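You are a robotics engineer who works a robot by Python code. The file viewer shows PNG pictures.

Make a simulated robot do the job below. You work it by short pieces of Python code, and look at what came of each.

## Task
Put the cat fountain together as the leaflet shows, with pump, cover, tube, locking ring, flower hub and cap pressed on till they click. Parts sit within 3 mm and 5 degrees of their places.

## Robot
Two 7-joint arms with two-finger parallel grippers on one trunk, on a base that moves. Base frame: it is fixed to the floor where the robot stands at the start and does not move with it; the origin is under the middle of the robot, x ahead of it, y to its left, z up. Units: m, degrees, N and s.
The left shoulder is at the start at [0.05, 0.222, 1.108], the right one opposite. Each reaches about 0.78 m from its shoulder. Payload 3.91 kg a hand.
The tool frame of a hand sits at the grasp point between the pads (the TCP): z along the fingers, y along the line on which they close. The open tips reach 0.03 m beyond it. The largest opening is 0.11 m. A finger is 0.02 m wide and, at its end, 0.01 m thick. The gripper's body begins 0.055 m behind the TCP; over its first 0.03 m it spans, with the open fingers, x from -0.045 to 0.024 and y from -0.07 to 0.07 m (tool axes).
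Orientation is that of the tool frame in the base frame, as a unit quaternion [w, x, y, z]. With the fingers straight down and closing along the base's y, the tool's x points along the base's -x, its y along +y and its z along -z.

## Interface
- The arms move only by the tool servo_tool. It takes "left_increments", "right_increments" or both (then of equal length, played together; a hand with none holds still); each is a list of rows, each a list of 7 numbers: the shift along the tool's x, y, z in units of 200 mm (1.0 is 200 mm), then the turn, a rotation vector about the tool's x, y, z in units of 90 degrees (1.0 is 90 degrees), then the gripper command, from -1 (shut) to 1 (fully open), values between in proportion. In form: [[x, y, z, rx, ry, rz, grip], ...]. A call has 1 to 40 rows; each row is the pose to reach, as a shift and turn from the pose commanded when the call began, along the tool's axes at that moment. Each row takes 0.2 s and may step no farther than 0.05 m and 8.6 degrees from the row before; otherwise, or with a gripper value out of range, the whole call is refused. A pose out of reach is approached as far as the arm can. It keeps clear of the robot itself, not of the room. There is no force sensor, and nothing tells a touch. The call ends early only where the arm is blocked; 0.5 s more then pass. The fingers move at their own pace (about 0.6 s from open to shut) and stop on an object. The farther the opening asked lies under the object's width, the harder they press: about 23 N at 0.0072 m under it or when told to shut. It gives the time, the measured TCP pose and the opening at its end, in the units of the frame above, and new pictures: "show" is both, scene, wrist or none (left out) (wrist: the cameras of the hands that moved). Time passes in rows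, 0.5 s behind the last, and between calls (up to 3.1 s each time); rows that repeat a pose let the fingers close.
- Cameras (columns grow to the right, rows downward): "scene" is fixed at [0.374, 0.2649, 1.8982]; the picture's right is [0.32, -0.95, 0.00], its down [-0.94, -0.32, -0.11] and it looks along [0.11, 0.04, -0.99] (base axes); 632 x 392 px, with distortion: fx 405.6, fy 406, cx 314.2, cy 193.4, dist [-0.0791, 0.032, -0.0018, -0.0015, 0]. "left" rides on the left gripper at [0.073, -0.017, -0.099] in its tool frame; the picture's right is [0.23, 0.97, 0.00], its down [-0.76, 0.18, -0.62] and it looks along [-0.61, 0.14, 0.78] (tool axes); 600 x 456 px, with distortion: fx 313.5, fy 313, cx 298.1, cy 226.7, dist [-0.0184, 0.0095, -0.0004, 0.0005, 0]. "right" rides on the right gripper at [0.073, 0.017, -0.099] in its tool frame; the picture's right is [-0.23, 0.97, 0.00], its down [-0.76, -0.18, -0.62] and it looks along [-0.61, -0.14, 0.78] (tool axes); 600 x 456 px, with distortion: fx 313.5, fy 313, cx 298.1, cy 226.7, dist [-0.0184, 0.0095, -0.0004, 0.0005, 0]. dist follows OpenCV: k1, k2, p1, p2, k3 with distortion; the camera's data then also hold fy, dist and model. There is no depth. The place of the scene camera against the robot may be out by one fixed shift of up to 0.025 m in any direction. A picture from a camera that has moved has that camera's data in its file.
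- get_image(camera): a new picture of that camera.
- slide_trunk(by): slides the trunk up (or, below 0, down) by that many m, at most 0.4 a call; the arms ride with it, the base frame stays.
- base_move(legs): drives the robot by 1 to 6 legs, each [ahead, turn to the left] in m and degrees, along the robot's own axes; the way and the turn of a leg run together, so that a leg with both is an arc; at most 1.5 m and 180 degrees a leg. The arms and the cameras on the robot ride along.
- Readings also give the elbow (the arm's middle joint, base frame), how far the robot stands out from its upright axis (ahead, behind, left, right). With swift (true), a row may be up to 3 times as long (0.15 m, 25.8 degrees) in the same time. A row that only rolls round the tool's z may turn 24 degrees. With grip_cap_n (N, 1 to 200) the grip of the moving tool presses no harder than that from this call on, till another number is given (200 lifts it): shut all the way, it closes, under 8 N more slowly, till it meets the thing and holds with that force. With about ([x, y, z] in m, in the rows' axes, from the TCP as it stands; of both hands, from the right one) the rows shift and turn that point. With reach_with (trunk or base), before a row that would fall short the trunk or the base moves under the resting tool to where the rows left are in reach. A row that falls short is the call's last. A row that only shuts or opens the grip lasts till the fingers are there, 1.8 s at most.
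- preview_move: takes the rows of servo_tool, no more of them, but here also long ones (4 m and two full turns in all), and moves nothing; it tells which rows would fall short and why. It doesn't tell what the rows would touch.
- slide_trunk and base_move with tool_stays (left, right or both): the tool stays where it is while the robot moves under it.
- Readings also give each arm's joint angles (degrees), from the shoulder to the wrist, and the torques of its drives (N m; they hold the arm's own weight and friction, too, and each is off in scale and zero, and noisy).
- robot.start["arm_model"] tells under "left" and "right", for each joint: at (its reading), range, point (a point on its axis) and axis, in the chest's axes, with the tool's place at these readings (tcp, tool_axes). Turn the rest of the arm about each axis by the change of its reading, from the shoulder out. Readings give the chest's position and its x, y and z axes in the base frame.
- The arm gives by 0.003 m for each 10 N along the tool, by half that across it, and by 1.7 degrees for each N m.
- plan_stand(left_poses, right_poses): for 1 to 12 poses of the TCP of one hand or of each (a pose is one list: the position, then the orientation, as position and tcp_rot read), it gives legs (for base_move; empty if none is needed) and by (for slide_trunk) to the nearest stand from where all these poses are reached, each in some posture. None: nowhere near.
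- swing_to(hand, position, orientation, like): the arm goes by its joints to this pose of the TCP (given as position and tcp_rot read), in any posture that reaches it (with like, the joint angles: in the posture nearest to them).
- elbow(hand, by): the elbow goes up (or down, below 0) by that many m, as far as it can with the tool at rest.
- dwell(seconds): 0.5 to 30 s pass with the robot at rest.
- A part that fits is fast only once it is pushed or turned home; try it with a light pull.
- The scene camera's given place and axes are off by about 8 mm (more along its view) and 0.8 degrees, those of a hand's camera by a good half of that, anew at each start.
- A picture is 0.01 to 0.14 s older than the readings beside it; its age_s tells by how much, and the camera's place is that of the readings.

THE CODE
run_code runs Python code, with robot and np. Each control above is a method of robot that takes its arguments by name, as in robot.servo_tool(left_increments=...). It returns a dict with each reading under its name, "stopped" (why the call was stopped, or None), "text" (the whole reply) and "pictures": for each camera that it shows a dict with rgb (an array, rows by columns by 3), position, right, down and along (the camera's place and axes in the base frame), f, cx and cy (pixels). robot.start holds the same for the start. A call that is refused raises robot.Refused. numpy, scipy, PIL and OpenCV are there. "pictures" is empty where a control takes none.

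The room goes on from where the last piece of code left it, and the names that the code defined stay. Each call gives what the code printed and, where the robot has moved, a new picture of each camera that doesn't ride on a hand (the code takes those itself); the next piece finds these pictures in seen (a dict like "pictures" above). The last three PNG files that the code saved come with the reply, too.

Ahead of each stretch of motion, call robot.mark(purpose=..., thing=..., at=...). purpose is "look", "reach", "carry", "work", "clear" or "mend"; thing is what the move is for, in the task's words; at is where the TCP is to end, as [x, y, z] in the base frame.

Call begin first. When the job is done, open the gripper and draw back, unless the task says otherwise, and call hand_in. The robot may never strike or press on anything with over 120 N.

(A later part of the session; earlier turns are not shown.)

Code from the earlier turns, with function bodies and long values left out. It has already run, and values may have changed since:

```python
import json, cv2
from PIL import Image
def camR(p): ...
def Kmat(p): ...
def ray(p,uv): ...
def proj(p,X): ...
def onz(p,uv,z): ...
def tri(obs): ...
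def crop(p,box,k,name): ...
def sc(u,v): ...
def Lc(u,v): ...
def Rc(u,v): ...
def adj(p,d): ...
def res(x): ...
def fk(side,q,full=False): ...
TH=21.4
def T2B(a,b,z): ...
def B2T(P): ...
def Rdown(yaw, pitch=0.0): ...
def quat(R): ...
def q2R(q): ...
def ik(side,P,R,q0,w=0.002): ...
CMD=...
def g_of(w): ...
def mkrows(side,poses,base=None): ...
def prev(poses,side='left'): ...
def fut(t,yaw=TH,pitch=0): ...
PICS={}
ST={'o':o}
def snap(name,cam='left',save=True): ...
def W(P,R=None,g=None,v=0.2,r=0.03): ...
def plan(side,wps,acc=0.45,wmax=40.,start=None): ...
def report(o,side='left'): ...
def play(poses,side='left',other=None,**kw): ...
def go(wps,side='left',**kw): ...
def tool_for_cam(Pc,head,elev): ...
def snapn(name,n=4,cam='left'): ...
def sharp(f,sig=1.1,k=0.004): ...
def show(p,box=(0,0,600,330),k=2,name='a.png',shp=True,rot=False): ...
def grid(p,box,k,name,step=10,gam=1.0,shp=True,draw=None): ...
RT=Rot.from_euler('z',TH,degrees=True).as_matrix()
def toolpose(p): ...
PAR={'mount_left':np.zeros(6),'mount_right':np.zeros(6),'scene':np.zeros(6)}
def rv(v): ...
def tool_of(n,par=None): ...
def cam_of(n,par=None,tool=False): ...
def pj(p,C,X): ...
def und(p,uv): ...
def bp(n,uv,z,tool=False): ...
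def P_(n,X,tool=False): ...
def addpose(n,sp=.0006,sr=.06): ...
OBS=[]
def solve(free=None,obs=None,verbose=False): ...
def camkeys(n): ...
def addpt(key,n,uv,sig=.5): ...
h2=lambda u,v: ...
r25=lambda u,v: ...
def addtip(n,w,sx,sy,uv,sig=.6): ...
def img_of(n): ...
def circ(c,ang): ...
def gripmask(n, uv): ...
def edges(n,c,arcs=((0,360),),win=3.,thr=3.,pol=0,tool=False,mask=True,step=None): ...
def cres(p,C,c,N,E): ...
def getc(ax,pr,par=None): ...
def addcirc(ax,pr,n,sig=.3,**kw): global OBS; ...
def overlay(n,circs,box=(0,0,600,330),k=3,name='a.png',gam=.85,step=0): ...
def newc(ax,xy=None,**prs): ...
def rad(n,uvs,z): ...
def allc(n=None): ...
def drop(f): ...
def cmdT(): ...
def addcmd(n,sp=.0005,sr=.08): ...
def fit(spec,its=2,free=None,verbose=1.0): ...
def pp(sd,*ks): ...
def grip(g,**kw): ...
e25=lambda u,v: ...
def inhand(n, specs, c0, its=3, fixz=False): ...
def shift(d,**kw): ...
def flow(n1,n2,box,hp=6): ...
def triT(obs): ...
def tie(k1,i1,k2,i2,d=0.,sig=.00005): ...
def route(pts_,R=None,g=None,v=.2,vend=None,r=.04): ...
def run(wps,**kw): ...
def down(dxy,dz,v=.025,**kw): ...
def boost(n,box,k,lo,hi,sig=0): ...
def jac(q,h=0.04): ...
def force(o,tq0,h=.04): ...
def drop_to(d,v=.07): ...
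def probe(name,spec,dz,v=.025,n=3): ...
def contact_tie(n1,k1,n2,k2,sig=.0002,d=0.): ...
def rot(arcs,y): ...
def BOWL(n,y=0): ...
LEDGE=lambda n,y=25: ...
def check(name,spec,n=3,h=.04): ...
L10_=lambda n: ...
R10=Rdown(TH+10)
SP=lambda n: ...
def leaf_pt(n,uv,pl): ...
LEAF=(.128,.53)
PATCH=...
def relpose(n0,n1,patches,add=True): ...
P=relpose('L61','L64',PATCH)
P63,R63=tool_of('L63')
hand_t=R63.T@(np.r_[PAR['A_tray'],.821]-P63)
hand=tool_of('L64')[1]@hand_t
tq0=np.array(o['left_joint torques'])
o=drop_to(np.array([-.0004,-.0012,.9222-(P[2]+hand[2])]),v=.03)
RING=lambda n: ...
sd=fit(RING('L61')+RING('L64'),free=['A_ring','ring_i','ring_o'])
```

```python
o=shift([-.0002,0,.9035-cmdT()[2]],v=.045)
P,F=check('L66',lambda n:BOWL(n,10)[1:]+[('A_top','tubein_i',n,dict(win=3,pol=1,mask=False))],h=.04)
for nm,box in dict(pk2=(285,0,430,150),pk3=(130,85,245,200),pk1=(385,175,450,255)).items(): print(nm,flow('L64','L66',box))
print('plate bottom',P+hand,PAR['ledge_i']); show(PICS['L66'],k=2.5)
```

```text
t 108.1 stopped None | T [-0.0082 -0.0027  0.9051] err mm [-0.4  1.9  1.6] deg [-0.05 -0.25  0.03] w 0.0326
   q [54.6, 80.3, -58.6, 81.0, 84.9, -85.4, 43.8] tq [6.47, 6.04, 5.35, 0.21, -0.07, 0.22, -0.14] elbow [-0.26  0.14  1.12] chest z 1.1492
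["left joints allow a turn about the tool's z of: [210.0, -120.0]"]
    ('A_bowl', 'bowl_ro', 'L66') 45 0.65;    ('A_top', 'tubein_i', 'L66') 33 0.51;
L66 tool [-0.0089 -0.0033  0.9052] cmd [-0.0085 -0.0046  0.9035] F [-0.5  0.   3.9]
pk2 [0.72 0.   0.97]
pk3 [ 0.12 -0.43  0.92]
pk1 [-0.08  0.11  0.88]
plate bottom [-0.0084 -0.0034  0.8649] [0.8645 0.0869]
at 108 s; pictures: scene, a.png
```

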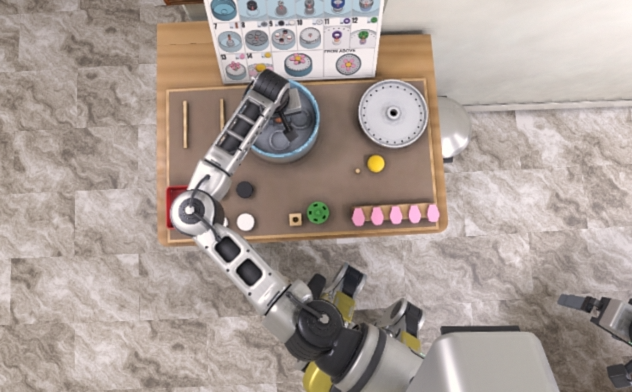

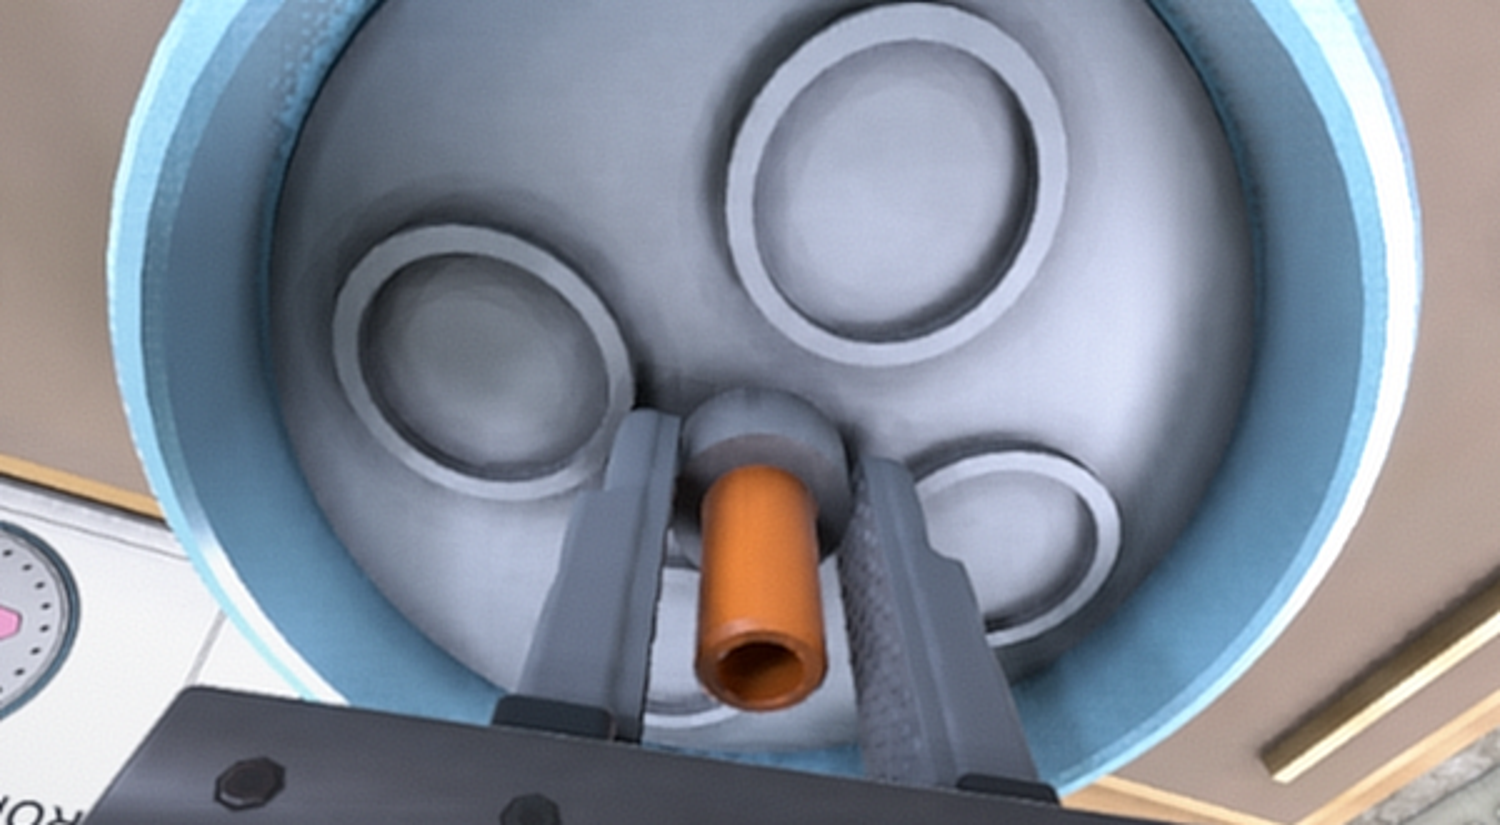

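```python
a_,b_,_=cmdT()
robot.mark(purpose='clear',thing='filter tray',at=list(map(float,T2B(a_,b_,.97))))
o=play([(CMD['left'][0],R10,g_of(.046))]+plan('left',[W(T2B(a_,b_,.972),g=g_of(.056))],start=[CMD['left'][0],R10,g_of(.046)]))
p=snapn('L67',5); addcmd('L67')
for k in range(4): newc('B_pk%d'%k,PAR['A_pk%d'%k]-PAR['A_tray']+np.array([-.0084,-.0034]))
PAR['pkin_i']=np.array([.8735,.0222]); tie('pkin_i',1,'pk_i',1)
sd=fit(BOWL('L67',10)[1:]+RING('L67')+[('A_top','tubein_i','L67',dict(win=3,pol=1))]+[('B_pk%d'%k,'pkin_i','L67',dict(win=3,pol=1,thr=3)) for k in range(4)]+[('B_pk%d'%k,'pkin_i','L66',dict(win=3,pol=1,thr=3)) for k in (1,2,3)],its=3)
pp(sd,'A_bowl','A_top','pkin_i','B_pk0','B_pk1','B_pk2','B_pk3','A_w1','A_w2','A_b1','A_b2','white_t','black_t','mat')
print('bin',triT([('L4',r25(238,25)),('L0',Lc(1010,455))]),triT([('L4',r25(283,105)),('L1',h2(1148,18))]))
overlay('L67',[getc('B_pk%d'%k,'pkin_i') for k in range(4)],k=2.5,name='a.png');
grid(PICS['L4'],(330,60,600,330),4,'b.png',step=20);grid(PICS['L0'],(280,100,510,280),5,'c.png',step=20);
```

```text
t 110.2 stopped None | T [-0.0103 -0.0037  0.9709] err mm [-2.   0.2 -1.1] deg [0.   0.   0.07] w 0.0558
   q [61.2, 80.7, -53.6, 81.9, 84.4, -97.1, 43.9] tq [7.7, 6.37, 6.55, 0.93, 0.02, -0.08, -0.06] elbow [-0.26  0.14  1.13] chest z 1.1491
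["left joints allow a turn about the tool's z of: [210.0, -120.0]"]
    ('A_bowl', 'bowl_ro', 'L67') 48 1.33;    ('A_ring', 'ring_i', 'L67') 32 0.49;    ('A_ring', 'ring_o', 'L67') 12 0.28;    ('A_top', 'tubein_i', 'L67') 28 0.39;    ('B_pk0', 'pkin_i', 'L67') 47 0.24;    ('B_pk1', 'pkin_i', 'L67') 64 0.21;    ('B_pk2', 'pkin_i', 'L67') 104 0.2;    ('B_pk3', 'pkin_i', 'L67') 93 0.2;    ('B_pk1', 'pkin_i', 'L66') 47 0.2;    ('B_pk2', 'pkin_i', 'L66') 120 0.2;    ('B_pk3', 'pkin_i', 'L66') 102 0.25;
A_bowl [-8.1 -3.7] [0.3 0.2]
A_top [-7.9 -3.5] [0.3 0.2]
pkin_i [873.5  22.3] [0.5 0. ]
B_pk0 [45.7 -3.6] [0.4 0.2]
B_pk1 [-8.  50.3] [0.3 0.3]
B_pk2 [-61.8  -3.3] [0.3 0.2]
B_pk3 [ -8.  -57.1] [0.3 0.2]
A_w1 [-261.9  167.6] [0.4 0.3]
A_w2 [-261.5   97.3] [0.4 0.2]
A_b1 [-176.4  167.7] [0.4 0.3]
A_b2 [-176.5   97.5] [0.4 0.2]
white_t [821.9  22.4] [0.5 0. ]
black_t [821.8  21.9] [0.5 0.1]
mat [810.9   0. ] [0.5 1. ]
bin (array([-0.1806,  0.2047,  0.8507]), [[3.0, -7.2], [-0.5, 4.4]]) (array([-0.1659,  0.2164,  0.8122]), [[-0.2, 0.0], [0.2, -0.2]])
at 110 s; pictures: scene, a.png, b.png, c.png
```

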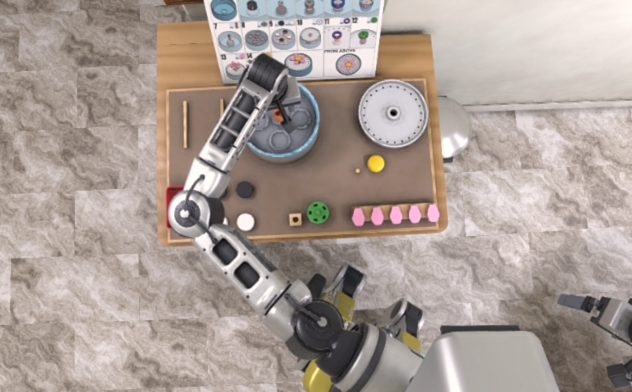

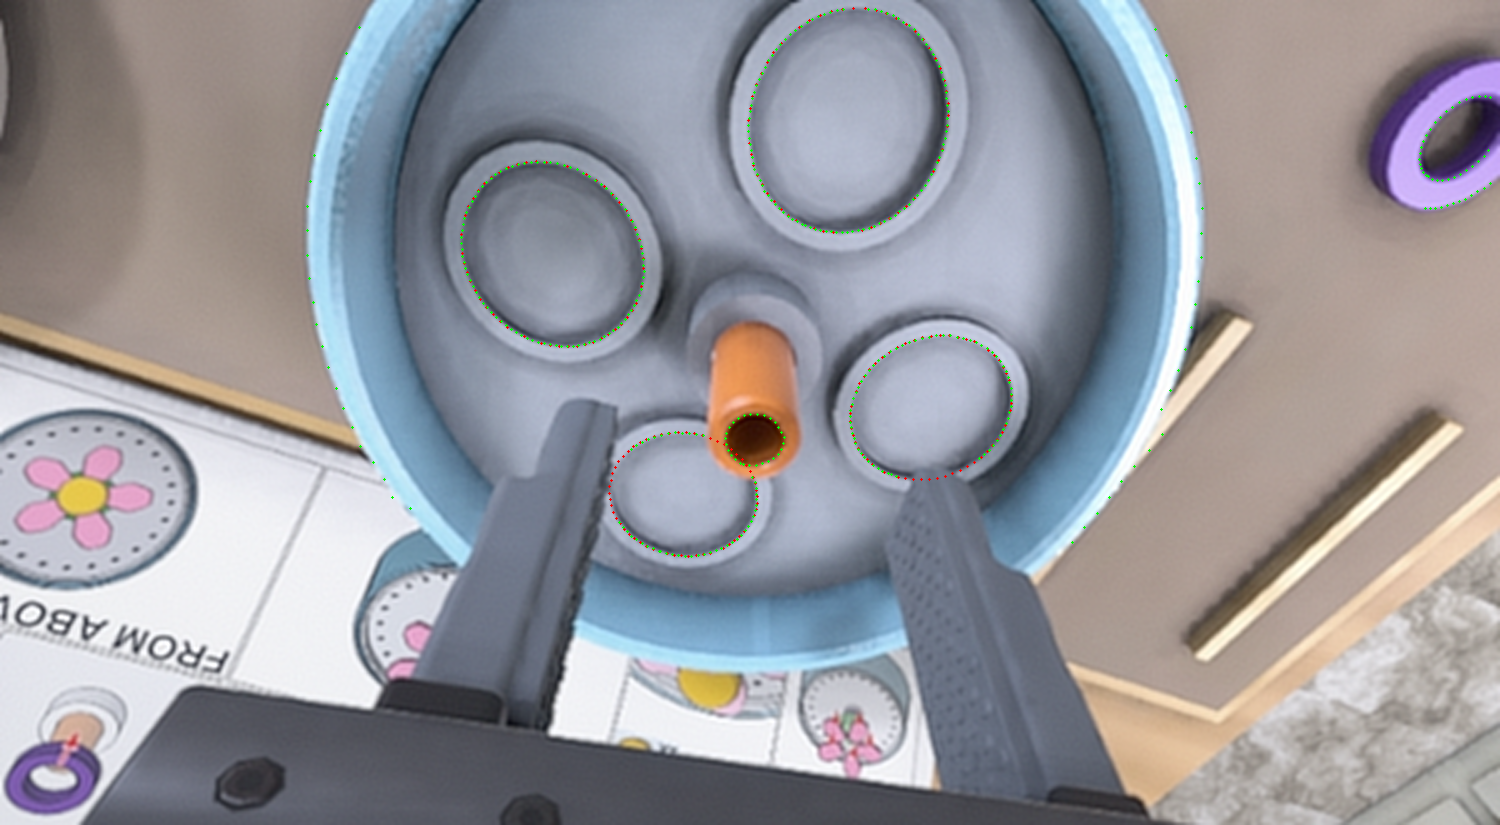

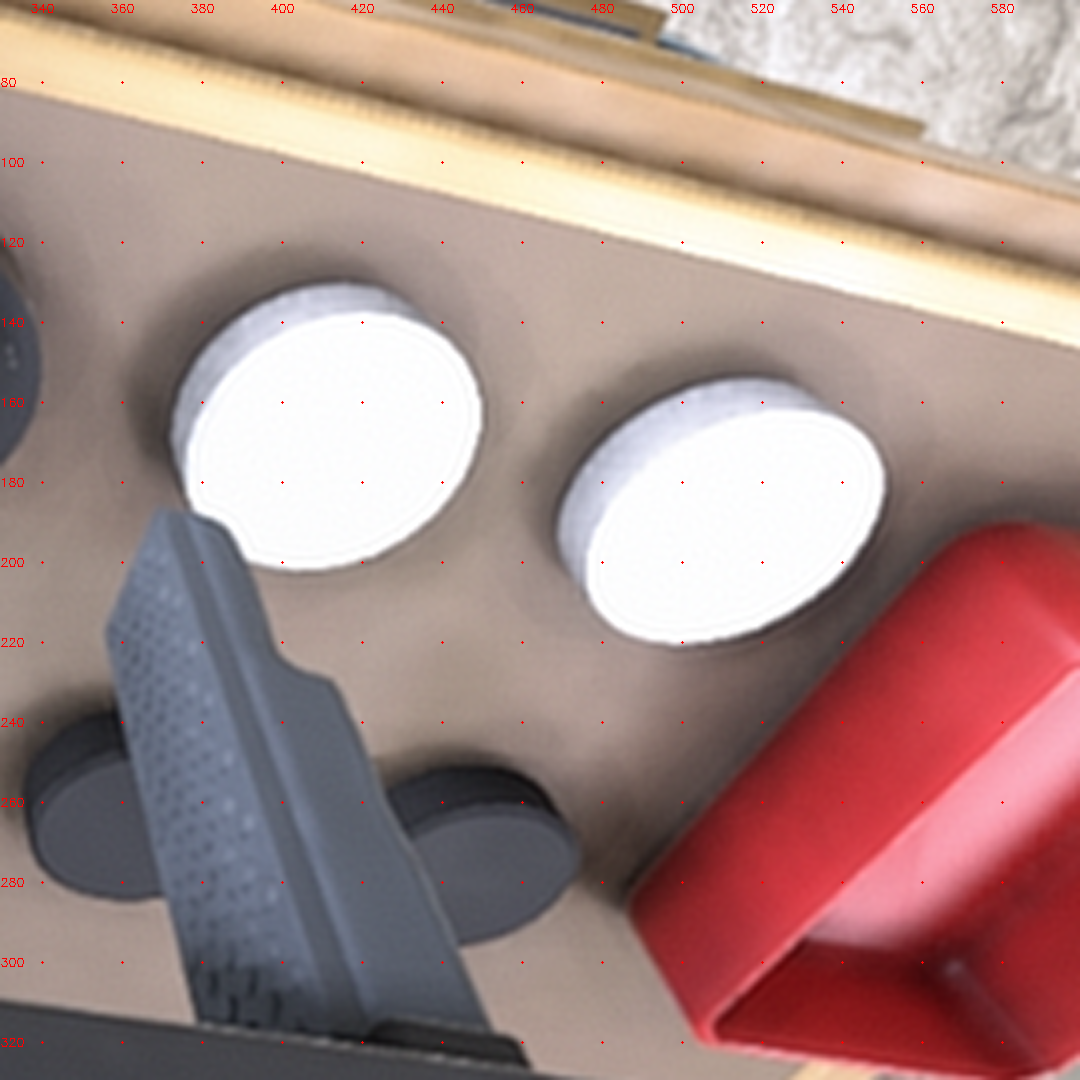

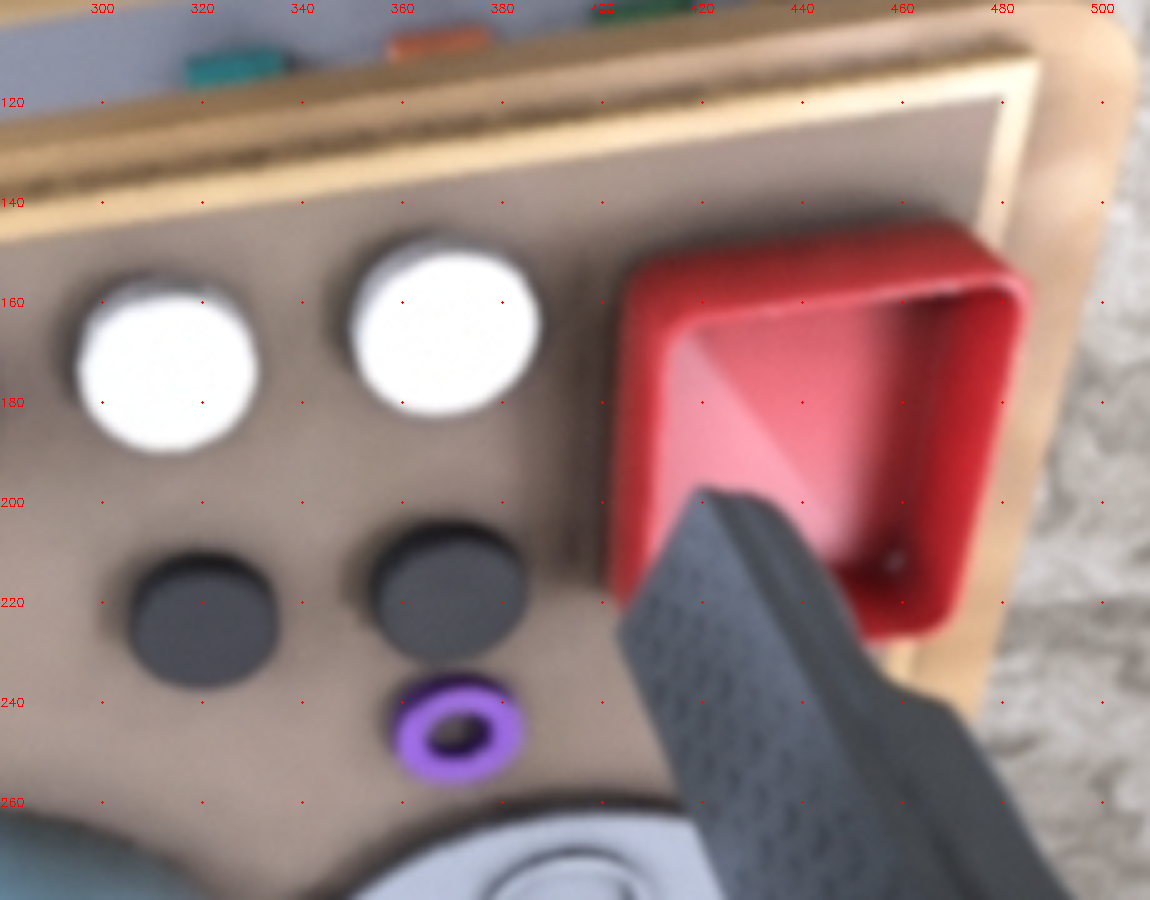

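```python
for z in (.811,.815,.819):
    print('rim',z,bp('L4',[(400,97),(500,122)],z)[:,0],bp('L5',[e25(700,203),e25(1300,378)],z)[:,0],bp('L0',[(320,141),(440,124.5)],z)[:,0])
print('bin foot',bp('L4',[(487,286),(540,218)],.811),'top',triT([('L4',(598,226)),('L0',(414,165))]))
for z in (.84,.85,.86): print(z,bp('L4',[(506,319),(598,226)],z)[:,:2].ravel(),bp('L0',[(413,168),(410,205)],z)[:,:2].ravel())
C=cam_of('L4',tool=True)
for uv in [(211,190),(198.5,190.5),(163,268),(222,160)]:
    d=(und(PICS['L4'],[uv])@C[1].T)[0]; X=C[0]+d*(.007-C[0][0])/d[0]; print('finger',uv,X,-X[1]-.029)
```

```text
rim 0.811 [-0.2993 -0.2992] [-0.3067 -0.3013] [-0.3004 -0.2995]
rim 0.815 [-0.3002 -0.3001] [-0.3077 -0.3024] [-0.3021 -0.3013]
rim 0.819 [-0.301  -0.3009] [-0.3087 -0.3036] [-0.3039 -0.303 ]
bin foot [[-0.1666  0.2177  0.811 ]
 [-0.2425  0.2115  0.811 ]] top (array([-0.2629,  0.2184,  0.8392]), [[1.1, -4.3], [0.3, 2.3]])
0.84 [-0.1603  0.2243 -0.2602  0.2194] [-0.2626  0.2167 -0.2084  0.2167]
0.85 [-0.1719  0.2103 -0.2653  0.2057] [-0.2685  0.2135 -0.2159  0.2135]
0.86 [-0.1835  0.1962 -0.2704  0.192 ] [-0.2744  0.2102 -0.2234  0.2103]
finger (211, 190) [ 0.007  -0.0397  0.0062] 0.01074635214474327
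finger (198.5, 190.5) [ 0.007  -0.0442  0.0043] 0.01516270484998267
finger (163, 268) [ 0.007  -0.044  -0.0373] 0.015002928044287014
finger (222, 160) [ 0.007  -0.0403  0.032 ] 0.01131213768702943
at 110 s; pictures: none, as the robot has not moved
```

```python
def occlude(n,cyls):
    p=PICS[n]; p.pop('gm',None); gripmask(n,np.zeros((1,2))); m=np.zeros_like(p['gm'])
    for a,b,r_,z0,z1 in cyls:
        X=np.vstack([circ(np.array([a,b,z,r_]),np.arange(0,360,15.)) for z in (z0,z1)])
        C=cam_of(n); X=X[((X-C[0])@C[1])[:,2]>.02]
        if len(X)>2: cv2.fillConvexPoly(m,cv2.convexHull(np.clip(np.round(P_(n,X)),-3000,3000).astype(np.int32)),1)
    p['gm']=np.maximum(p['gm'],cv2.dilate(m,np.ones((7,7),np.uint8)))
def Ry(y): return Rdown(TH+y)
NP=[67]
def shot(n=4,cmd=True,**kw):
    NP[0]+=1; name='L%d'%NP[0]; snapn(name,n)
    if cmd: addcmd(name)
    else: addpose(name,sp=.001,sr=.1)
    return name
FILLED={}
def tray_spec(n,y):
    sp_=[('A_bowl','bowl_ro',n,dict(arcs=rot(((50,150),(215,310)),y),win=4,pol=-1)),('A_top','tubein_i',n,dict(win=3,pol=1,mask=False))]
    return sp_+[('B_pk%d'%k,'pkin_i',n,dict(win=3,pol=1,thr=3)) for k in range(4) if k not in FILLED]
def tray_occ(n,hand=None):
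    cy=[(*PAR['A_top'],.0098,.886,.926),(*PAR['A_top'],.0172,.869,.8865)]+[(*PAR['B_pk%d'%k],.022,.869,.88) for k in FILLED]
    if hand is not None: P=tool_of(n)[0]+hand; cy.append((P[0],P[1],.0225,P[2],P[2]+.011))
    occlude(n,cy)
def fetch_pad(ax,pr,y,k,y2,thing,zc=.975):
    pa,pb=PAR[ax]; a_,b_,z_=cmdT()
    robot.mark(purpose='reach',thing=thing,at=list(map(float,T2B(pa,pb,.847))))
    wp=[W(T2B(a_,b_,.968),r=.025)] if z_<.955 else []
    q=np.array([pa,pb]); v_=q-np.array([a_,b_]); m=q-v_/np.linalg.norm(v_)*.04
    o=run(wp+[W(T2B(*m,.962),Ry(y),g_of(.054),r=.04),W(T2B(pa,pb,.90),r=.03),W(T2B(pa,pb,.8476),v=.1)])
    n0=shot(3); fit([(ax,pr,n0,dict(arcs=rot(((-60,60),),y),win=4))]+([(ax,pr,n0,dict(win=4,pol=-1))] if pr=='white_t' else []),free=['pose_'+n0])
    P=tool_of(n0)[0]; print('at pad',P,PAR[ax]); assert np.abs(P[:2]-PAR[ax]).max()<.003
    o=grip(-1.); assert .036<o['left_width']<.046
    h0=PAR['mat'][0]-P[2]; a_,b_,_=cmdT(); ka,kb=PAR['B_pk%d'%k]
    robot.mark(purpose='carry',thing=thing,at=list(map(float,T2B(ka,kb,.8686-h0))))
    o=run([W(T2B(a_,b_,zc-.02),r=.04),W(T2B(ka,kb,zc),Ry(y2),r=.025),W(T2B(ka,kb,.8735-h0+.02),r=.005),W(T2B(ka,kb,.8735-h0+.0035),v=.06)])
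    return h0
def aim_pad(h0,k,y2,pr):
    n=shot(5); tray_occ(n,np.array([0,0,h0])); fit(tray_spec(n,y2),free=['pose_'+n],its=3); P=tool_of(n)[0]
    H=PAR[pr][0]-PAR['mat'][0]
    spP=[(H,PAR[pr][1],dict(arcs=rot(((-55,55),(125,235)),y2),win=4,thr=1.5)),(0,.0218,dict(arcs=rot(((130,230),),y2),win=3,thr=2))]
    ct=inhand(n,spP[:1],[0,0,h0],fixz=True); cb=inhand(n,spP[1:],ct,fixz=True); c=inhand(n,spP,ct,fixz=True)
    print('pad',P+c,'pocket',PAR['B_pk%d'%k],'cmd',cmdT())
    overlay(n,[getc('B_pk%d'%k,'pkin_i'),np.r_[P+c,.0218],np.r_[P+c+[0,0,H],.0218]],box=(0,0,600,330),k=2.5,name='a.png')
    overlay(n,[getc('B_pk%d'%k,'pkin_i'),np.r_[P+c,.0218],np.r_[P+c+[0,0,H],.0218]],box=(240,120,370,245),k=8,name='b.png')
    return P,c
h0=fetch_pad('A_b2','black_t',0,0,0,'black filter pad')
P,c=aim_pad(h0,0,0,'black_t')
```

```text
t 113.4 stopped None | T [-0.1757  0.0983  0.8466] err mm [ 0.5  1.  -1. ] deg [-0.11 -0.02  0.03] w 0.054
   q [49.7, 113.3, -87.1, 112.9, 91.5, -52.4, 33.9] tq [1.42, 7.59, 5.25, -0.41, -0.07, -0.07, -0.03] elbow [-0.37  0.21  1.21] chest z 1.1468
["left joints allow a turn about the tool's z of: [200.0, -130.0]"]
    ('A_b2', 'black_t', 'L68') 37 0.13;
at pad [-0.1757  0.0982  0.847 ] [-0.1765  0.0975]
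t 114.4 stopped None | T [-0.1759  0.0987  0.8467] err mm [ 0.1  1.3 -0.9] deg [-0.11 -0.02  0.03] w 0.0427
   q [49.7, 113.4, -87.1, 112.9, 91.5, -52.3, 33.9] tq [1.32, 8.09, 5.18, -0.05, -0.01, 0.01, -0.04] elbow [-0.37  0.21  1.21] chest z 1.1468
["left joints allow a turn about the tool's z of: [200.0, -130.0]"]
t 117.9 stopped None | T [ 0.0456 -0.0024  0.913 ] err mm [-0.6  1.1 -0.1] deg [-0.11 -0.02  0.03] w 0.0427
   q [59.0, 68.0, -51.8, 60.7, 75.9, -92.3, 23.1] tq [8.89, 7.24, 5.6, 2.13, 0.02, 0.07, -0.03] elbow [-0.23  0.1   1.1 ] chest z 1.1515
["left joints allow a turn about the tool's z of: [190.0, -150.0]"]
    ('A_bowl', 'bowl_ro', 'L69') 28 1.1;    ('A_top', 'tubein_i', 'L69') 57 1.32;    ('B_pk0', 'pkin_i', 'L69') 14 1.06;    ('B_pk1', 'pkin_i', 'L69') 120 0.18;    ('B_pk3', 'pkin_i', 'L69') 77 0.31;
in hand mm [  0.14   0.64 -36.09] rms 1.71 [64]
in hand mm [ -2.33  -0.93 -36.09] rms 3.68 [23]
in hand mm [ -0.37   0.37 -36.09] rms 2.55 [65, 21]
pad [ 0.046  -0.0022  0.8772] pocket [ 0.0457 -0.0036] cmd [ 0.0457 -0.0036  0.9131]
at 118 s; pictures: scene, a.png, b.png
```

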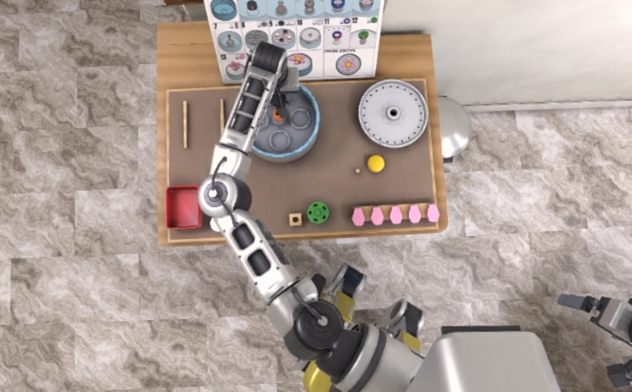

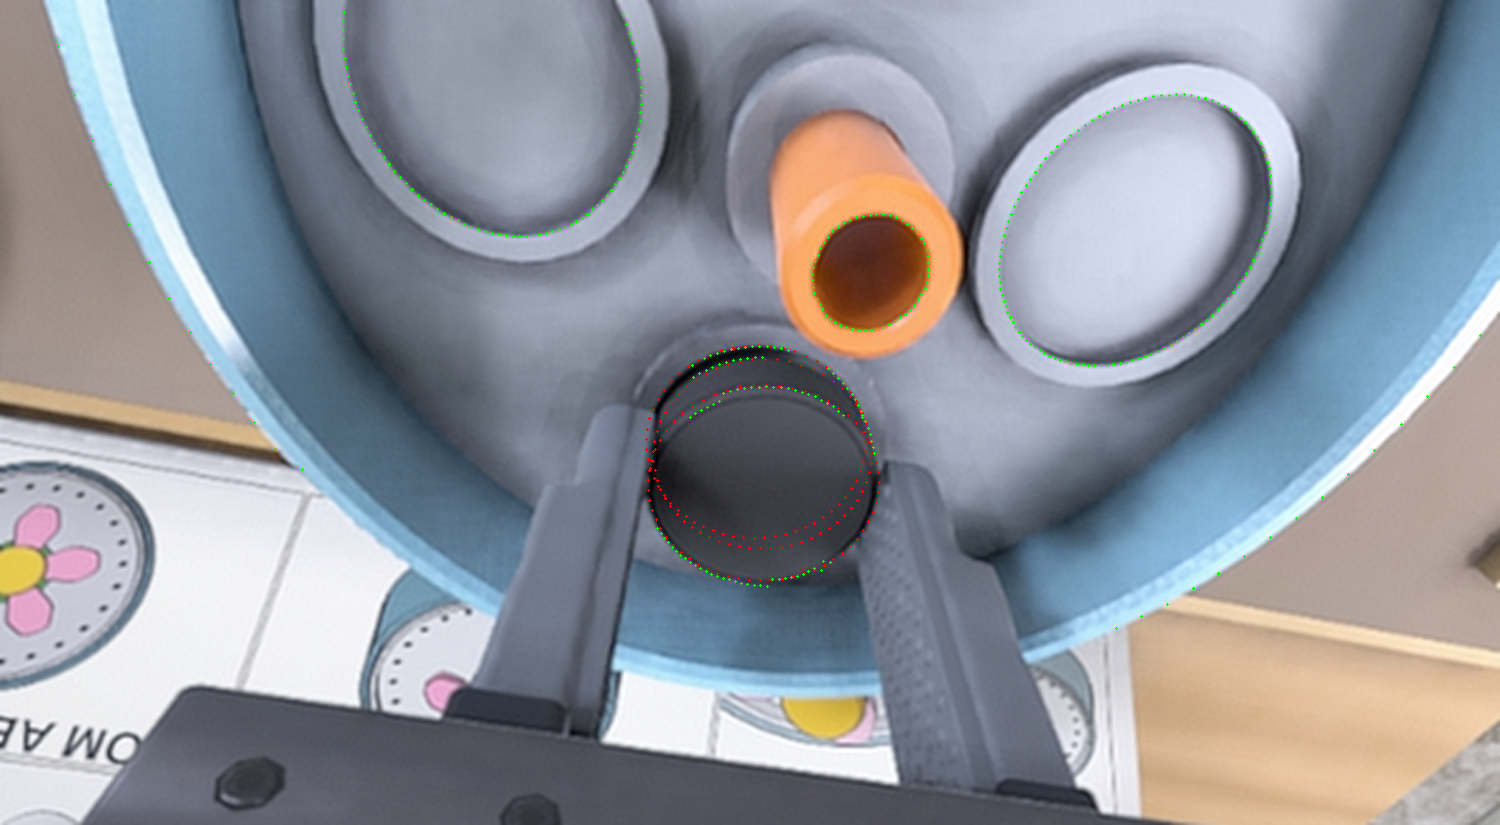

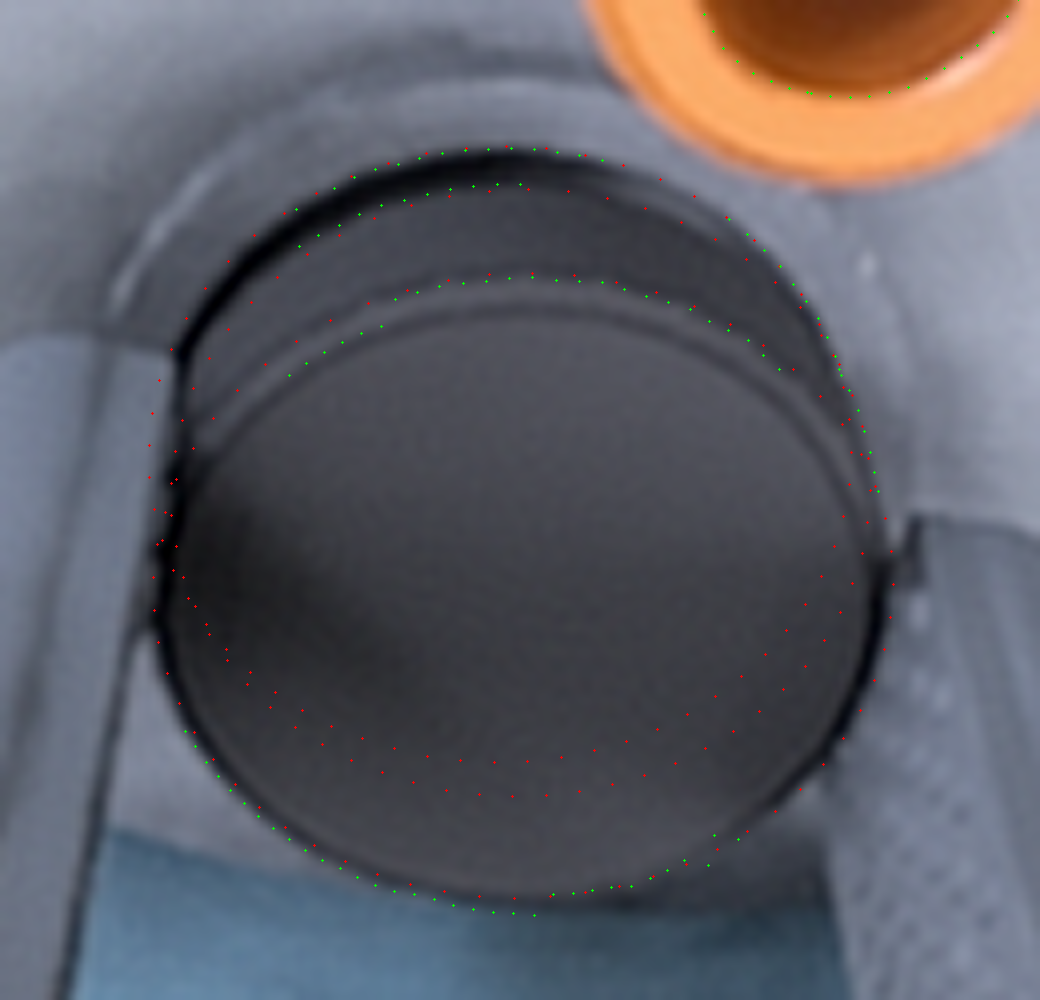

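```python
def seat_pad(P,c,k,y2):
    global tq0
    tq0=np.array(ST['o']['left_joint torques'])
    d=np.r_[PAR['B_pk%d'%k],.8686]-(P+c); print('move',d); C_=CMD['left'][0]
    o=go([W(C_+RT@np.r_[d[:2],-.0012],v=.02,r=.0008),W(C_+RT@d,v=.02)])
    n=shot(3,cmd=False); tray_occ(n,c); fit([s_ for s_ in tray_spec(n,y2) if s_[0]!='B_pk%d'%k],free=['pose_'+n],its=3); P2=tool_of(n)[0]
    F=force(o,tq0,.035)[0]; print('pad foot',P2+c,'F',F,'in-hand',flow('L%d'%(NP[0]-1),n,(275,150,335,235)))
    grid(PICS[n],(240,120,370,245),6,'b.png',step=0,gam=.8); return P2+c,F
c=np.array([-.0006,-.0001,h0]); foot,F=seat_pad(P,c,0,0)
```

```text
move [-0.0001 -0.0009 -0.0086]
t 119.0 stopped None | T [ 0.0451 -0.0038  0.9053] err mm [-0.8  0.4  0.8] deg [-0.09 -0.13  0.03] w 0.0427
   q [57.8, 67.8, -51.8, 60.8, 76.1, -91.0, 23.3] tq [9.59, 6.55, 5.41, 1.53, -0.03, -0.08, -0.12] elbow [-0.22  0.09  1.1 ] chest z 1.1515
["left joints allow a turn about the tool's z of: [190.0, -150.0]"]
    ('A_bowl', 'bowl_ro', 'L70') 26 2.29;    ('A_top', 'tubein_i', 'L70') 61 1.28;    ('B_pk1', 'pkin_i', 'L70') 120 0.5;    ('B_pk3', 'pkin_i', 'L70') 78 0.43;
pad foot [ 0.0455 -0.0036  0.8686] F [ 0.4 -0.4 -0.2] in-hand [5.02 7.45 0.4 ]
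at 119 s; pictures: scene, b.png
```

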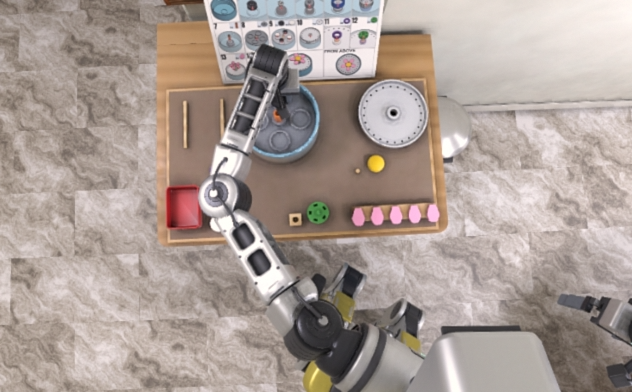

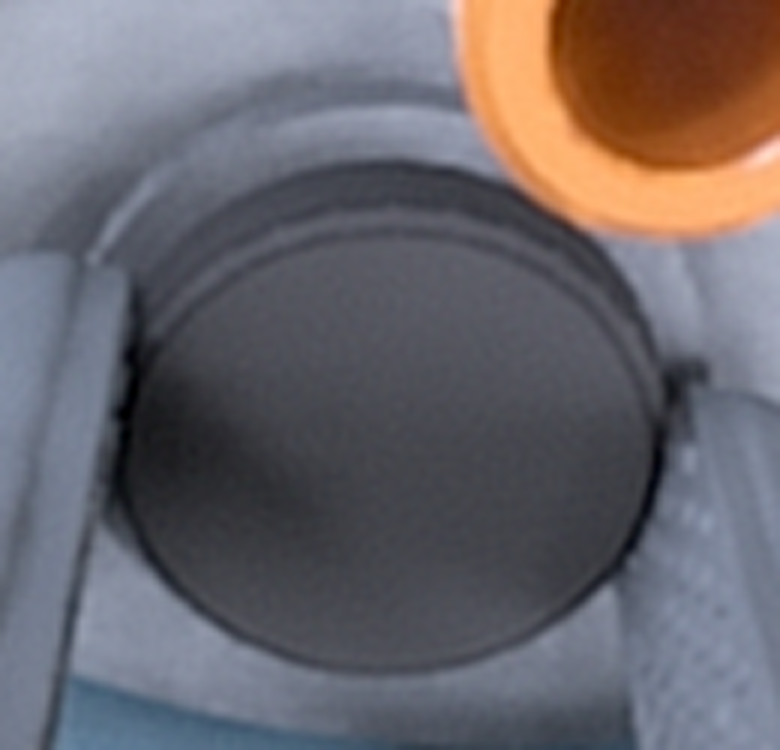

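```python
def let_go(thing,w,z=.97):
    a_,b_,_=cmdT(); robot.mark(purpose='clear',thing=thing,at=list(map(float,T2B(a_,b_,z)))); return grip(g_of(w))
def fetch_pad(ax,pr,y,k,y2,thing,zc=.975):
    pa,pb=PAR[ax]; a_,b_,z_=cmdT()
    robot.mark(purpose='reach',thing=thing,at=list(map(float,T2B(pa,pb,.847))))
    q=np.array([pa,pb]); v_=q-np.array([a_,b_]); m=q-v_/np.linalg.norm(v_)*.04
    o=run([W(T2B(a_,b_,.972),r=.025),W(T2B(*m,.962),Ry(y),g_of(.053),r=.04),W(T2B(pa,pb-.0007,.90),r=.03),W(T2B(pa,pb-.0007,.8478),v=.1)])
    n0=shot(3); fit([(ax,pr,n0,dict(arcs=rot(((-60,60),),y),win=4))]+([(ax,pr,n0,dict(win=4,pol=-1))] if pr=='white_t' else []),free=['pose_'+n0])
    P=tool_of(n0)[0]; print('at pad',P,PAR[ax]); assert np.abs(P[:2]-PAR[ax]).max()<.003
    R_=tool_of(n0)[1]; ht=R_.T@(np.r_[PAR[ax],PAR['mat'][0]]-P); ht[1]=-.0001
    o=grip(-1.); assert .036<o['left_width']<.046
    h0=PAR['mat'][0]-P[2]; a_,b_,_=cmdT(); c=RT.T@Ry(y2)@ht; ka,kb=PAR['B_pk%d'%k]-c[:2]-[0,.0007]
    robot.mark(purpose='carry',thing=thing,at=list(map(float,T2B(ka,kb,.8686-h0))))
    o=run([W(T2B(a_,b_,zc-.02),r=.04),W(T2B(ka,kb,zc),Ry(y2),r=.025),W(T2B(ka,kb,.8735-h0+.02),r=.005),W(T2B(ka,kb,.8735-h0+.0035),v=.06)])
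    print('in hand from the grasp',c); return c
let_go('black filter pad',.052); FILLED[0]='black'
c0=fetch_pad('A_b1','black_t',-40,2,-15,'black filter pad',zc=.958)
P,c=aim_pad(c0[2],2,-15,'black_t'); print(P+c0)
```

```text
t 119.5 stopped None | T [ 0.0451 -0.0038  0.9052] err mm [-0.8  0.4  0.7] deg [-0.11 -0.02  0.03] w 0.0518
   q [57.8, 67.8, -51.9, 60.7, 76.0, -91.1, 23.3] tq [9.43, 6.48, 5.47, 1.58, 0.01, -0.01, -0.08] elbow [-0.23  0.09  1.09] chest z 1.1515
["left joints allow a turn about the tool's z of: [190.0, -150.0]"]
t 123.0 stopped None | T [-0.1776  0.1668  0.8481] err mm [-1.  -0.6  0.3] deg [ 0.09 -0.13 -0.04] w 0.0526
   q [53.4, 117.1, -94.3, 103.7, 99.2, -50.3, -22.9] tq [-0.38, 8.27, 4.84, -0.43, -0.01, 0.12, -0.16] elbow [-0.4   0.21  1.22] chest z 1.1499
["left joints allow a turn about the tool's z of: [150.0, -200.0]"]
    ('A_b1', 'black_t', 'L71') 36 0.34;
at pad [-0.1759  0.1683  0.8482] [-0.1764  0.1677]
t 123.9 stopped None | T [-0.178   0.1672  0.8478] err mm [-1.5 -0.4  0. ] deg [ 0.09 -0.13 -0.04] w 0.0425
   q [53.4, 117.1, -94.4, 103.6, 99.2, -50.2, -23.0] tq [0.03, 7.73, 5.03, -0.65, -0.01, 0.02, -0.07] elbow [-0.4   0.21  1.22] chest z 1.1499
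["left joints allow a turn about the tool's z of: [150.0, -200.0]"]
t 127.0 stopped None | T [-0.0605 -0.0024  0.9127] err mm [ 0.5  1.8 -1.6] deg [ 0.11  0.12 -0.1 ] w 0.0423
   q [45.9, 90.0, -54.3, 96.6, 89.0, -81.8, 25.9] tq [5.32, 8.13, 6.24, 0.07, -0.07, 0.07, -0.04] elbow [-0.29  0.17  1.14] chest z 1.1495
["left joints allow a turn about the tool's z of: [190.0, -140.0]"]
in hand from the grasp [-0.0001 -0.0001 -0.0373]
    ('A_bowl', 'bowl_ro', 'L72') 40 1.27;    ('B_pk1', 'pkin_i', 'L72') 15 0.54;    ('B_pk2', 'pkin_i', 'L72') 22 0.75;    ('B_pk3', 'pkin_i', 'L72') 11 3.78;
in hand mm [  0.97   0.24 -37.25] rms 1.14 [64]
in hand mm [  0.21   0.7  -37.25] rms 2.74 [27]
in hand mm [  0.67   0.31 -37.25] rms 1.83 [65, 26]
pad [-0.0595 -0.0022  0.877 ] pocket [-0.0618 -0.0033] cmd [-0.0616 -0.0039  0.9143]
[-0.0603 -0.0026  0.877 ]
at 127 s; pictures: scene, a.png, b.png
```

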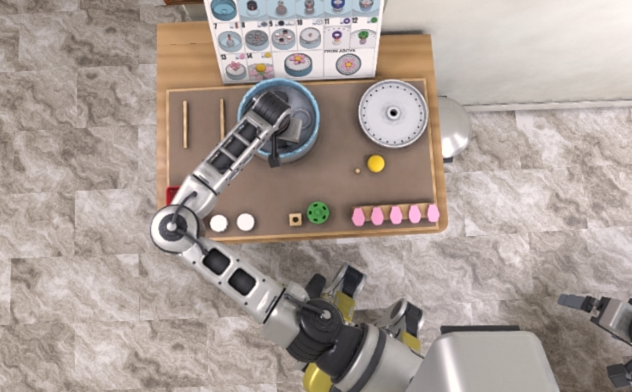

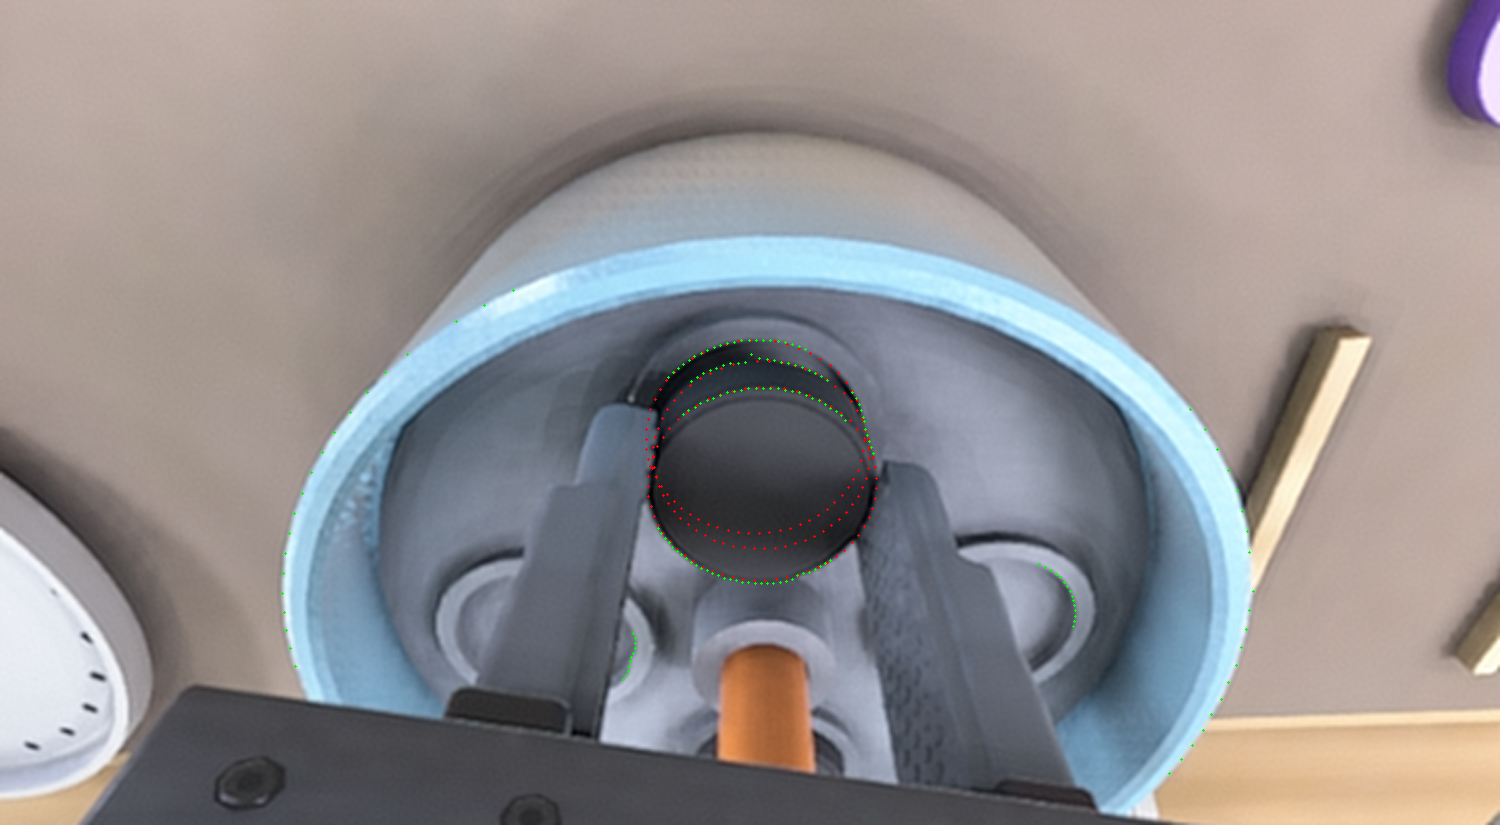

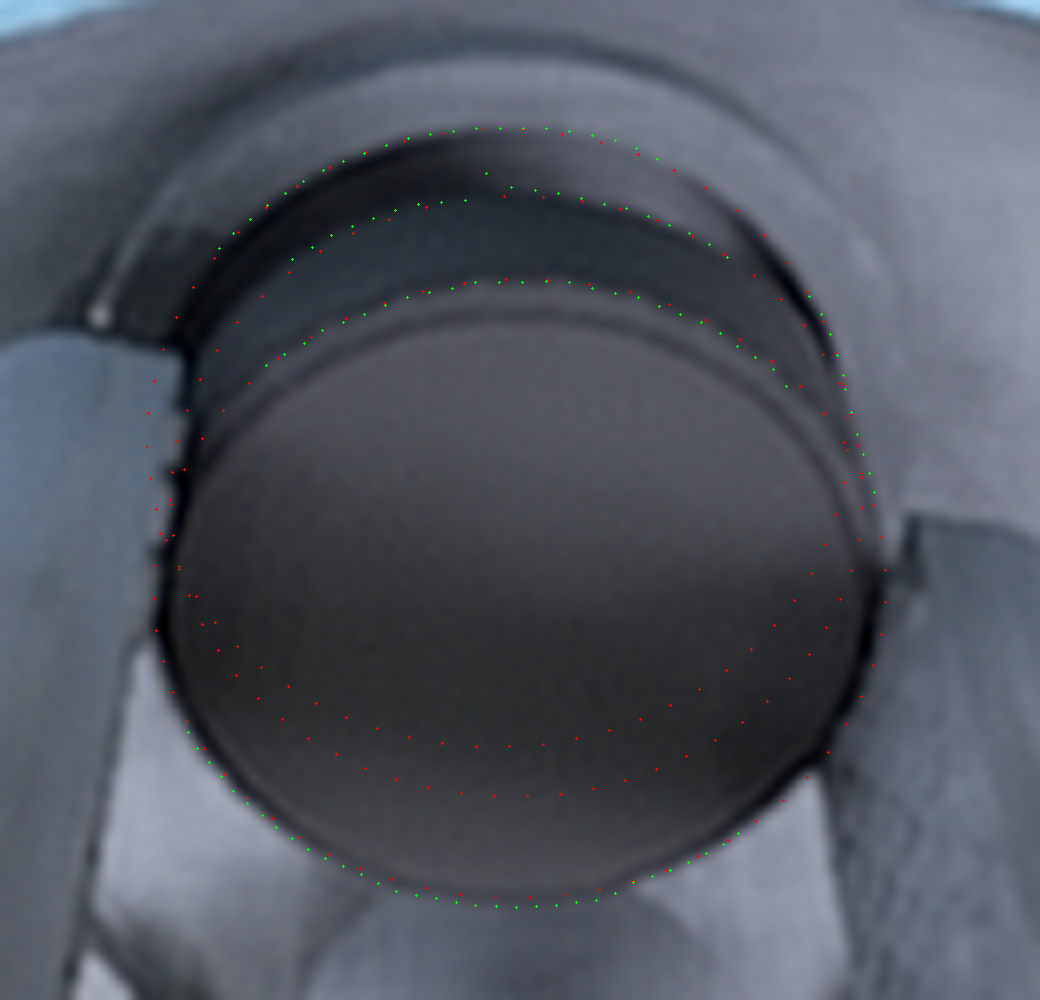

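```python
c=np.array([.00025,-.0001,c0[2]]); foot,F=seat_pad(P,c,2,-15)
```

```text
move [-0.0018 -0.0007 -0.0084]
t 128.1 stopped None | T [-0.0635 -0.0033  0.9056] err mm [-0.5  1.2 -0.3] deg [ 0.11  0.12 -0.1 ] w 0.0423
   q [45.1, 90.0, -55.0, 96.9, 88.7, -80.3, 26.3] tq [4.89, 8.93, 5.93, 0.46, 0.14, -0.28, -0.07] elbow [-0.29  0.17  1.14] chest z 1.1495
["left joints allow a turn about the tool's z of: [190.0, -140.0]"]
    ('A_bowl', 'bowl_ro', 'L73') 38 1.49;    ('B_pk1', 'pkin_i', 'L73') 14 0.8;    ('B_pk3', 'pkin_i', 'L73') 14 2.29;
pad foot [-0.0621 -0.0037  0.869 ] F [ 1.8 -0.4 -0.8] in-hand [-0.52  0.38  0.64]
at 128 s; pictures: scene, b.png
```

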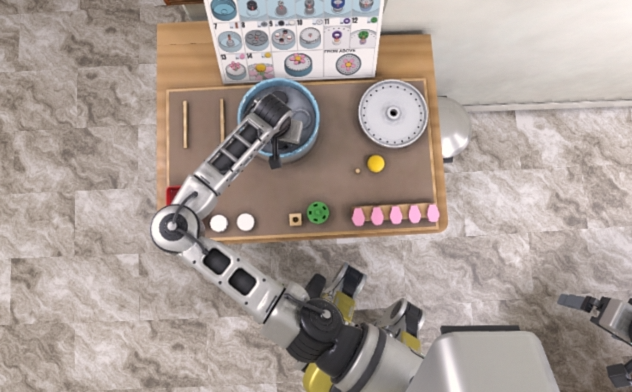

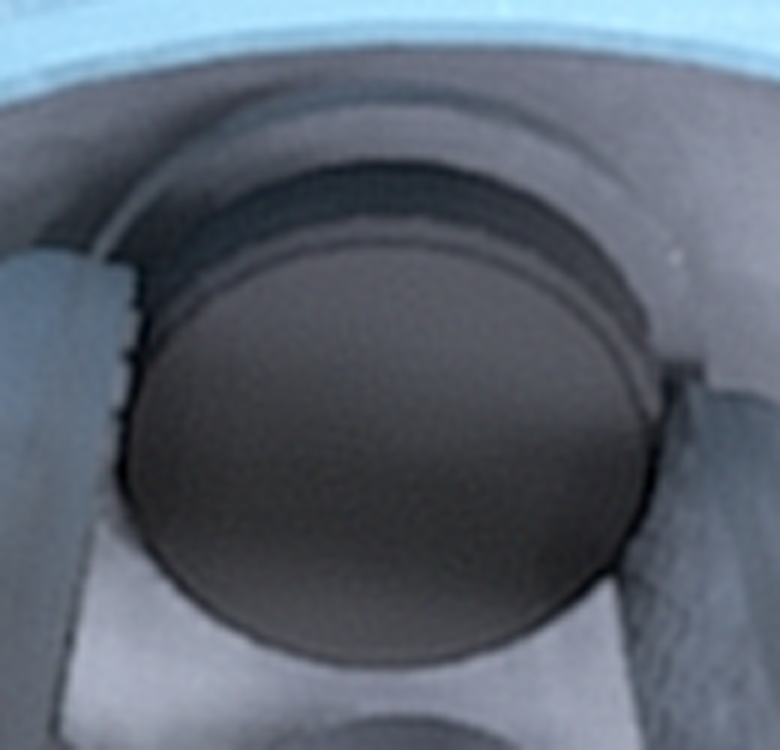

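```python
let_go('black filter pad',.052); FILLED[2]='black'
c0=fetch_pad('A_w2','white_t',-35,3,-80,'white filter pad',zc=.972)
P,c=aim_pad(c0[2],3,-80,'white_t'); print(P+c0)
```

```text
t 128.7 stopped None | T [-0.0642 -0.0028  0.9067] err mm [-1.4  1.4  0.8] deg [ 0.11  0.12 -0.1 ] w 0.0523
   q [45.0, 90.2, -55.1, 97.2, 88.8, -80.1, 26.4] tq [5.81, 8.29, 6.49, -0.03, -0.03, -0.05, -0.09] elbow [-0.29  0.17  1.14] chest z 1.1495
["left joints allow a turn about the tool's z of: [190.0, -140.0]"]
t 131.9 stopped None | T [-0.2613  0.0967  0.8486] err mm [0.1 0.2 0.8] deg [ 0.1  -0.13 -0.07] w 0.0523
   q [54.6, 125.2, -99.4, 129.0, 80.5, -47.2, 5.3] tq [-1.46, 6.13, 4.15, 0.6, -0.05, 0.03, -0.06] elbow [-0.44  0.22  1.24] chest z 1.1472
["left joints allow a turn about the tool's z of: [180.0, -170.0]"]
    ('A_w2', 'white_t', 'L74') 109 1.56;
at pad [-0.2623  0.098   0.8489] [-0.2615  0.0973]
t 132.5 stopped None | T [-0.2614  0.0968  0.8485] err mm [0.  0.2 0.7] deg [ 0.1  -0.13  0.05] w 0.0419
   q [54.5, 125.2, -99.4, 129.0, 80.5, -47.2, 5.3] tq [-1.3, 5.97, 4.21, 0.72, 0.0, 0.02, -0.08] elbow [-0.44  0.22  1.24] chest z 1.1472
["left joints allow a turn about the tool's z of: [180.0, -170.0]"]
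t 136.1 stopped None | T [-0.0096 -0.0565  0.915 ] err mm [-1.6 -0.1 -0. ] deg [-0.11 -0.2   0.09] w 0.0419
   q [52.7, 72.7, -50.3, 82.3, 79.2, -92.1, -39.8] tq [8.46, 6.55, 5.94, 1.3, -0.03, 0.07, -0.12] elbow [-0.24  0.11  1.1 ] chest z 1.1497
["left joints allow a turn about the tool's z of: [130.0, -210.0]"]
in hand from the grasp [ 0.0001 -0.0009 -0.038 ]
    ('A_bowl', 'bowl_ro', 'L75') 19 1.27;    ('A_top', 'tubein_i', 'L75') 54 1.23;
in hand mm [  0.56  -1.38 -38.04] rms 0.83 [67]
in hand mm [  0.26  -0.54 -38.04] rms 0.23 [29]
in hand mm [  0.53  -0.93 -38.04] rms 1.46 [68, 29]
pad [-0.0076 -0.0577  0.8773] pocket [-0.008  -0.0571] cmd [-0.0081 -0.057   0.915 ]
[-0.0081 -0.0576  0.8772]
at 136 s; pictures: scene, a.png, b.png
```

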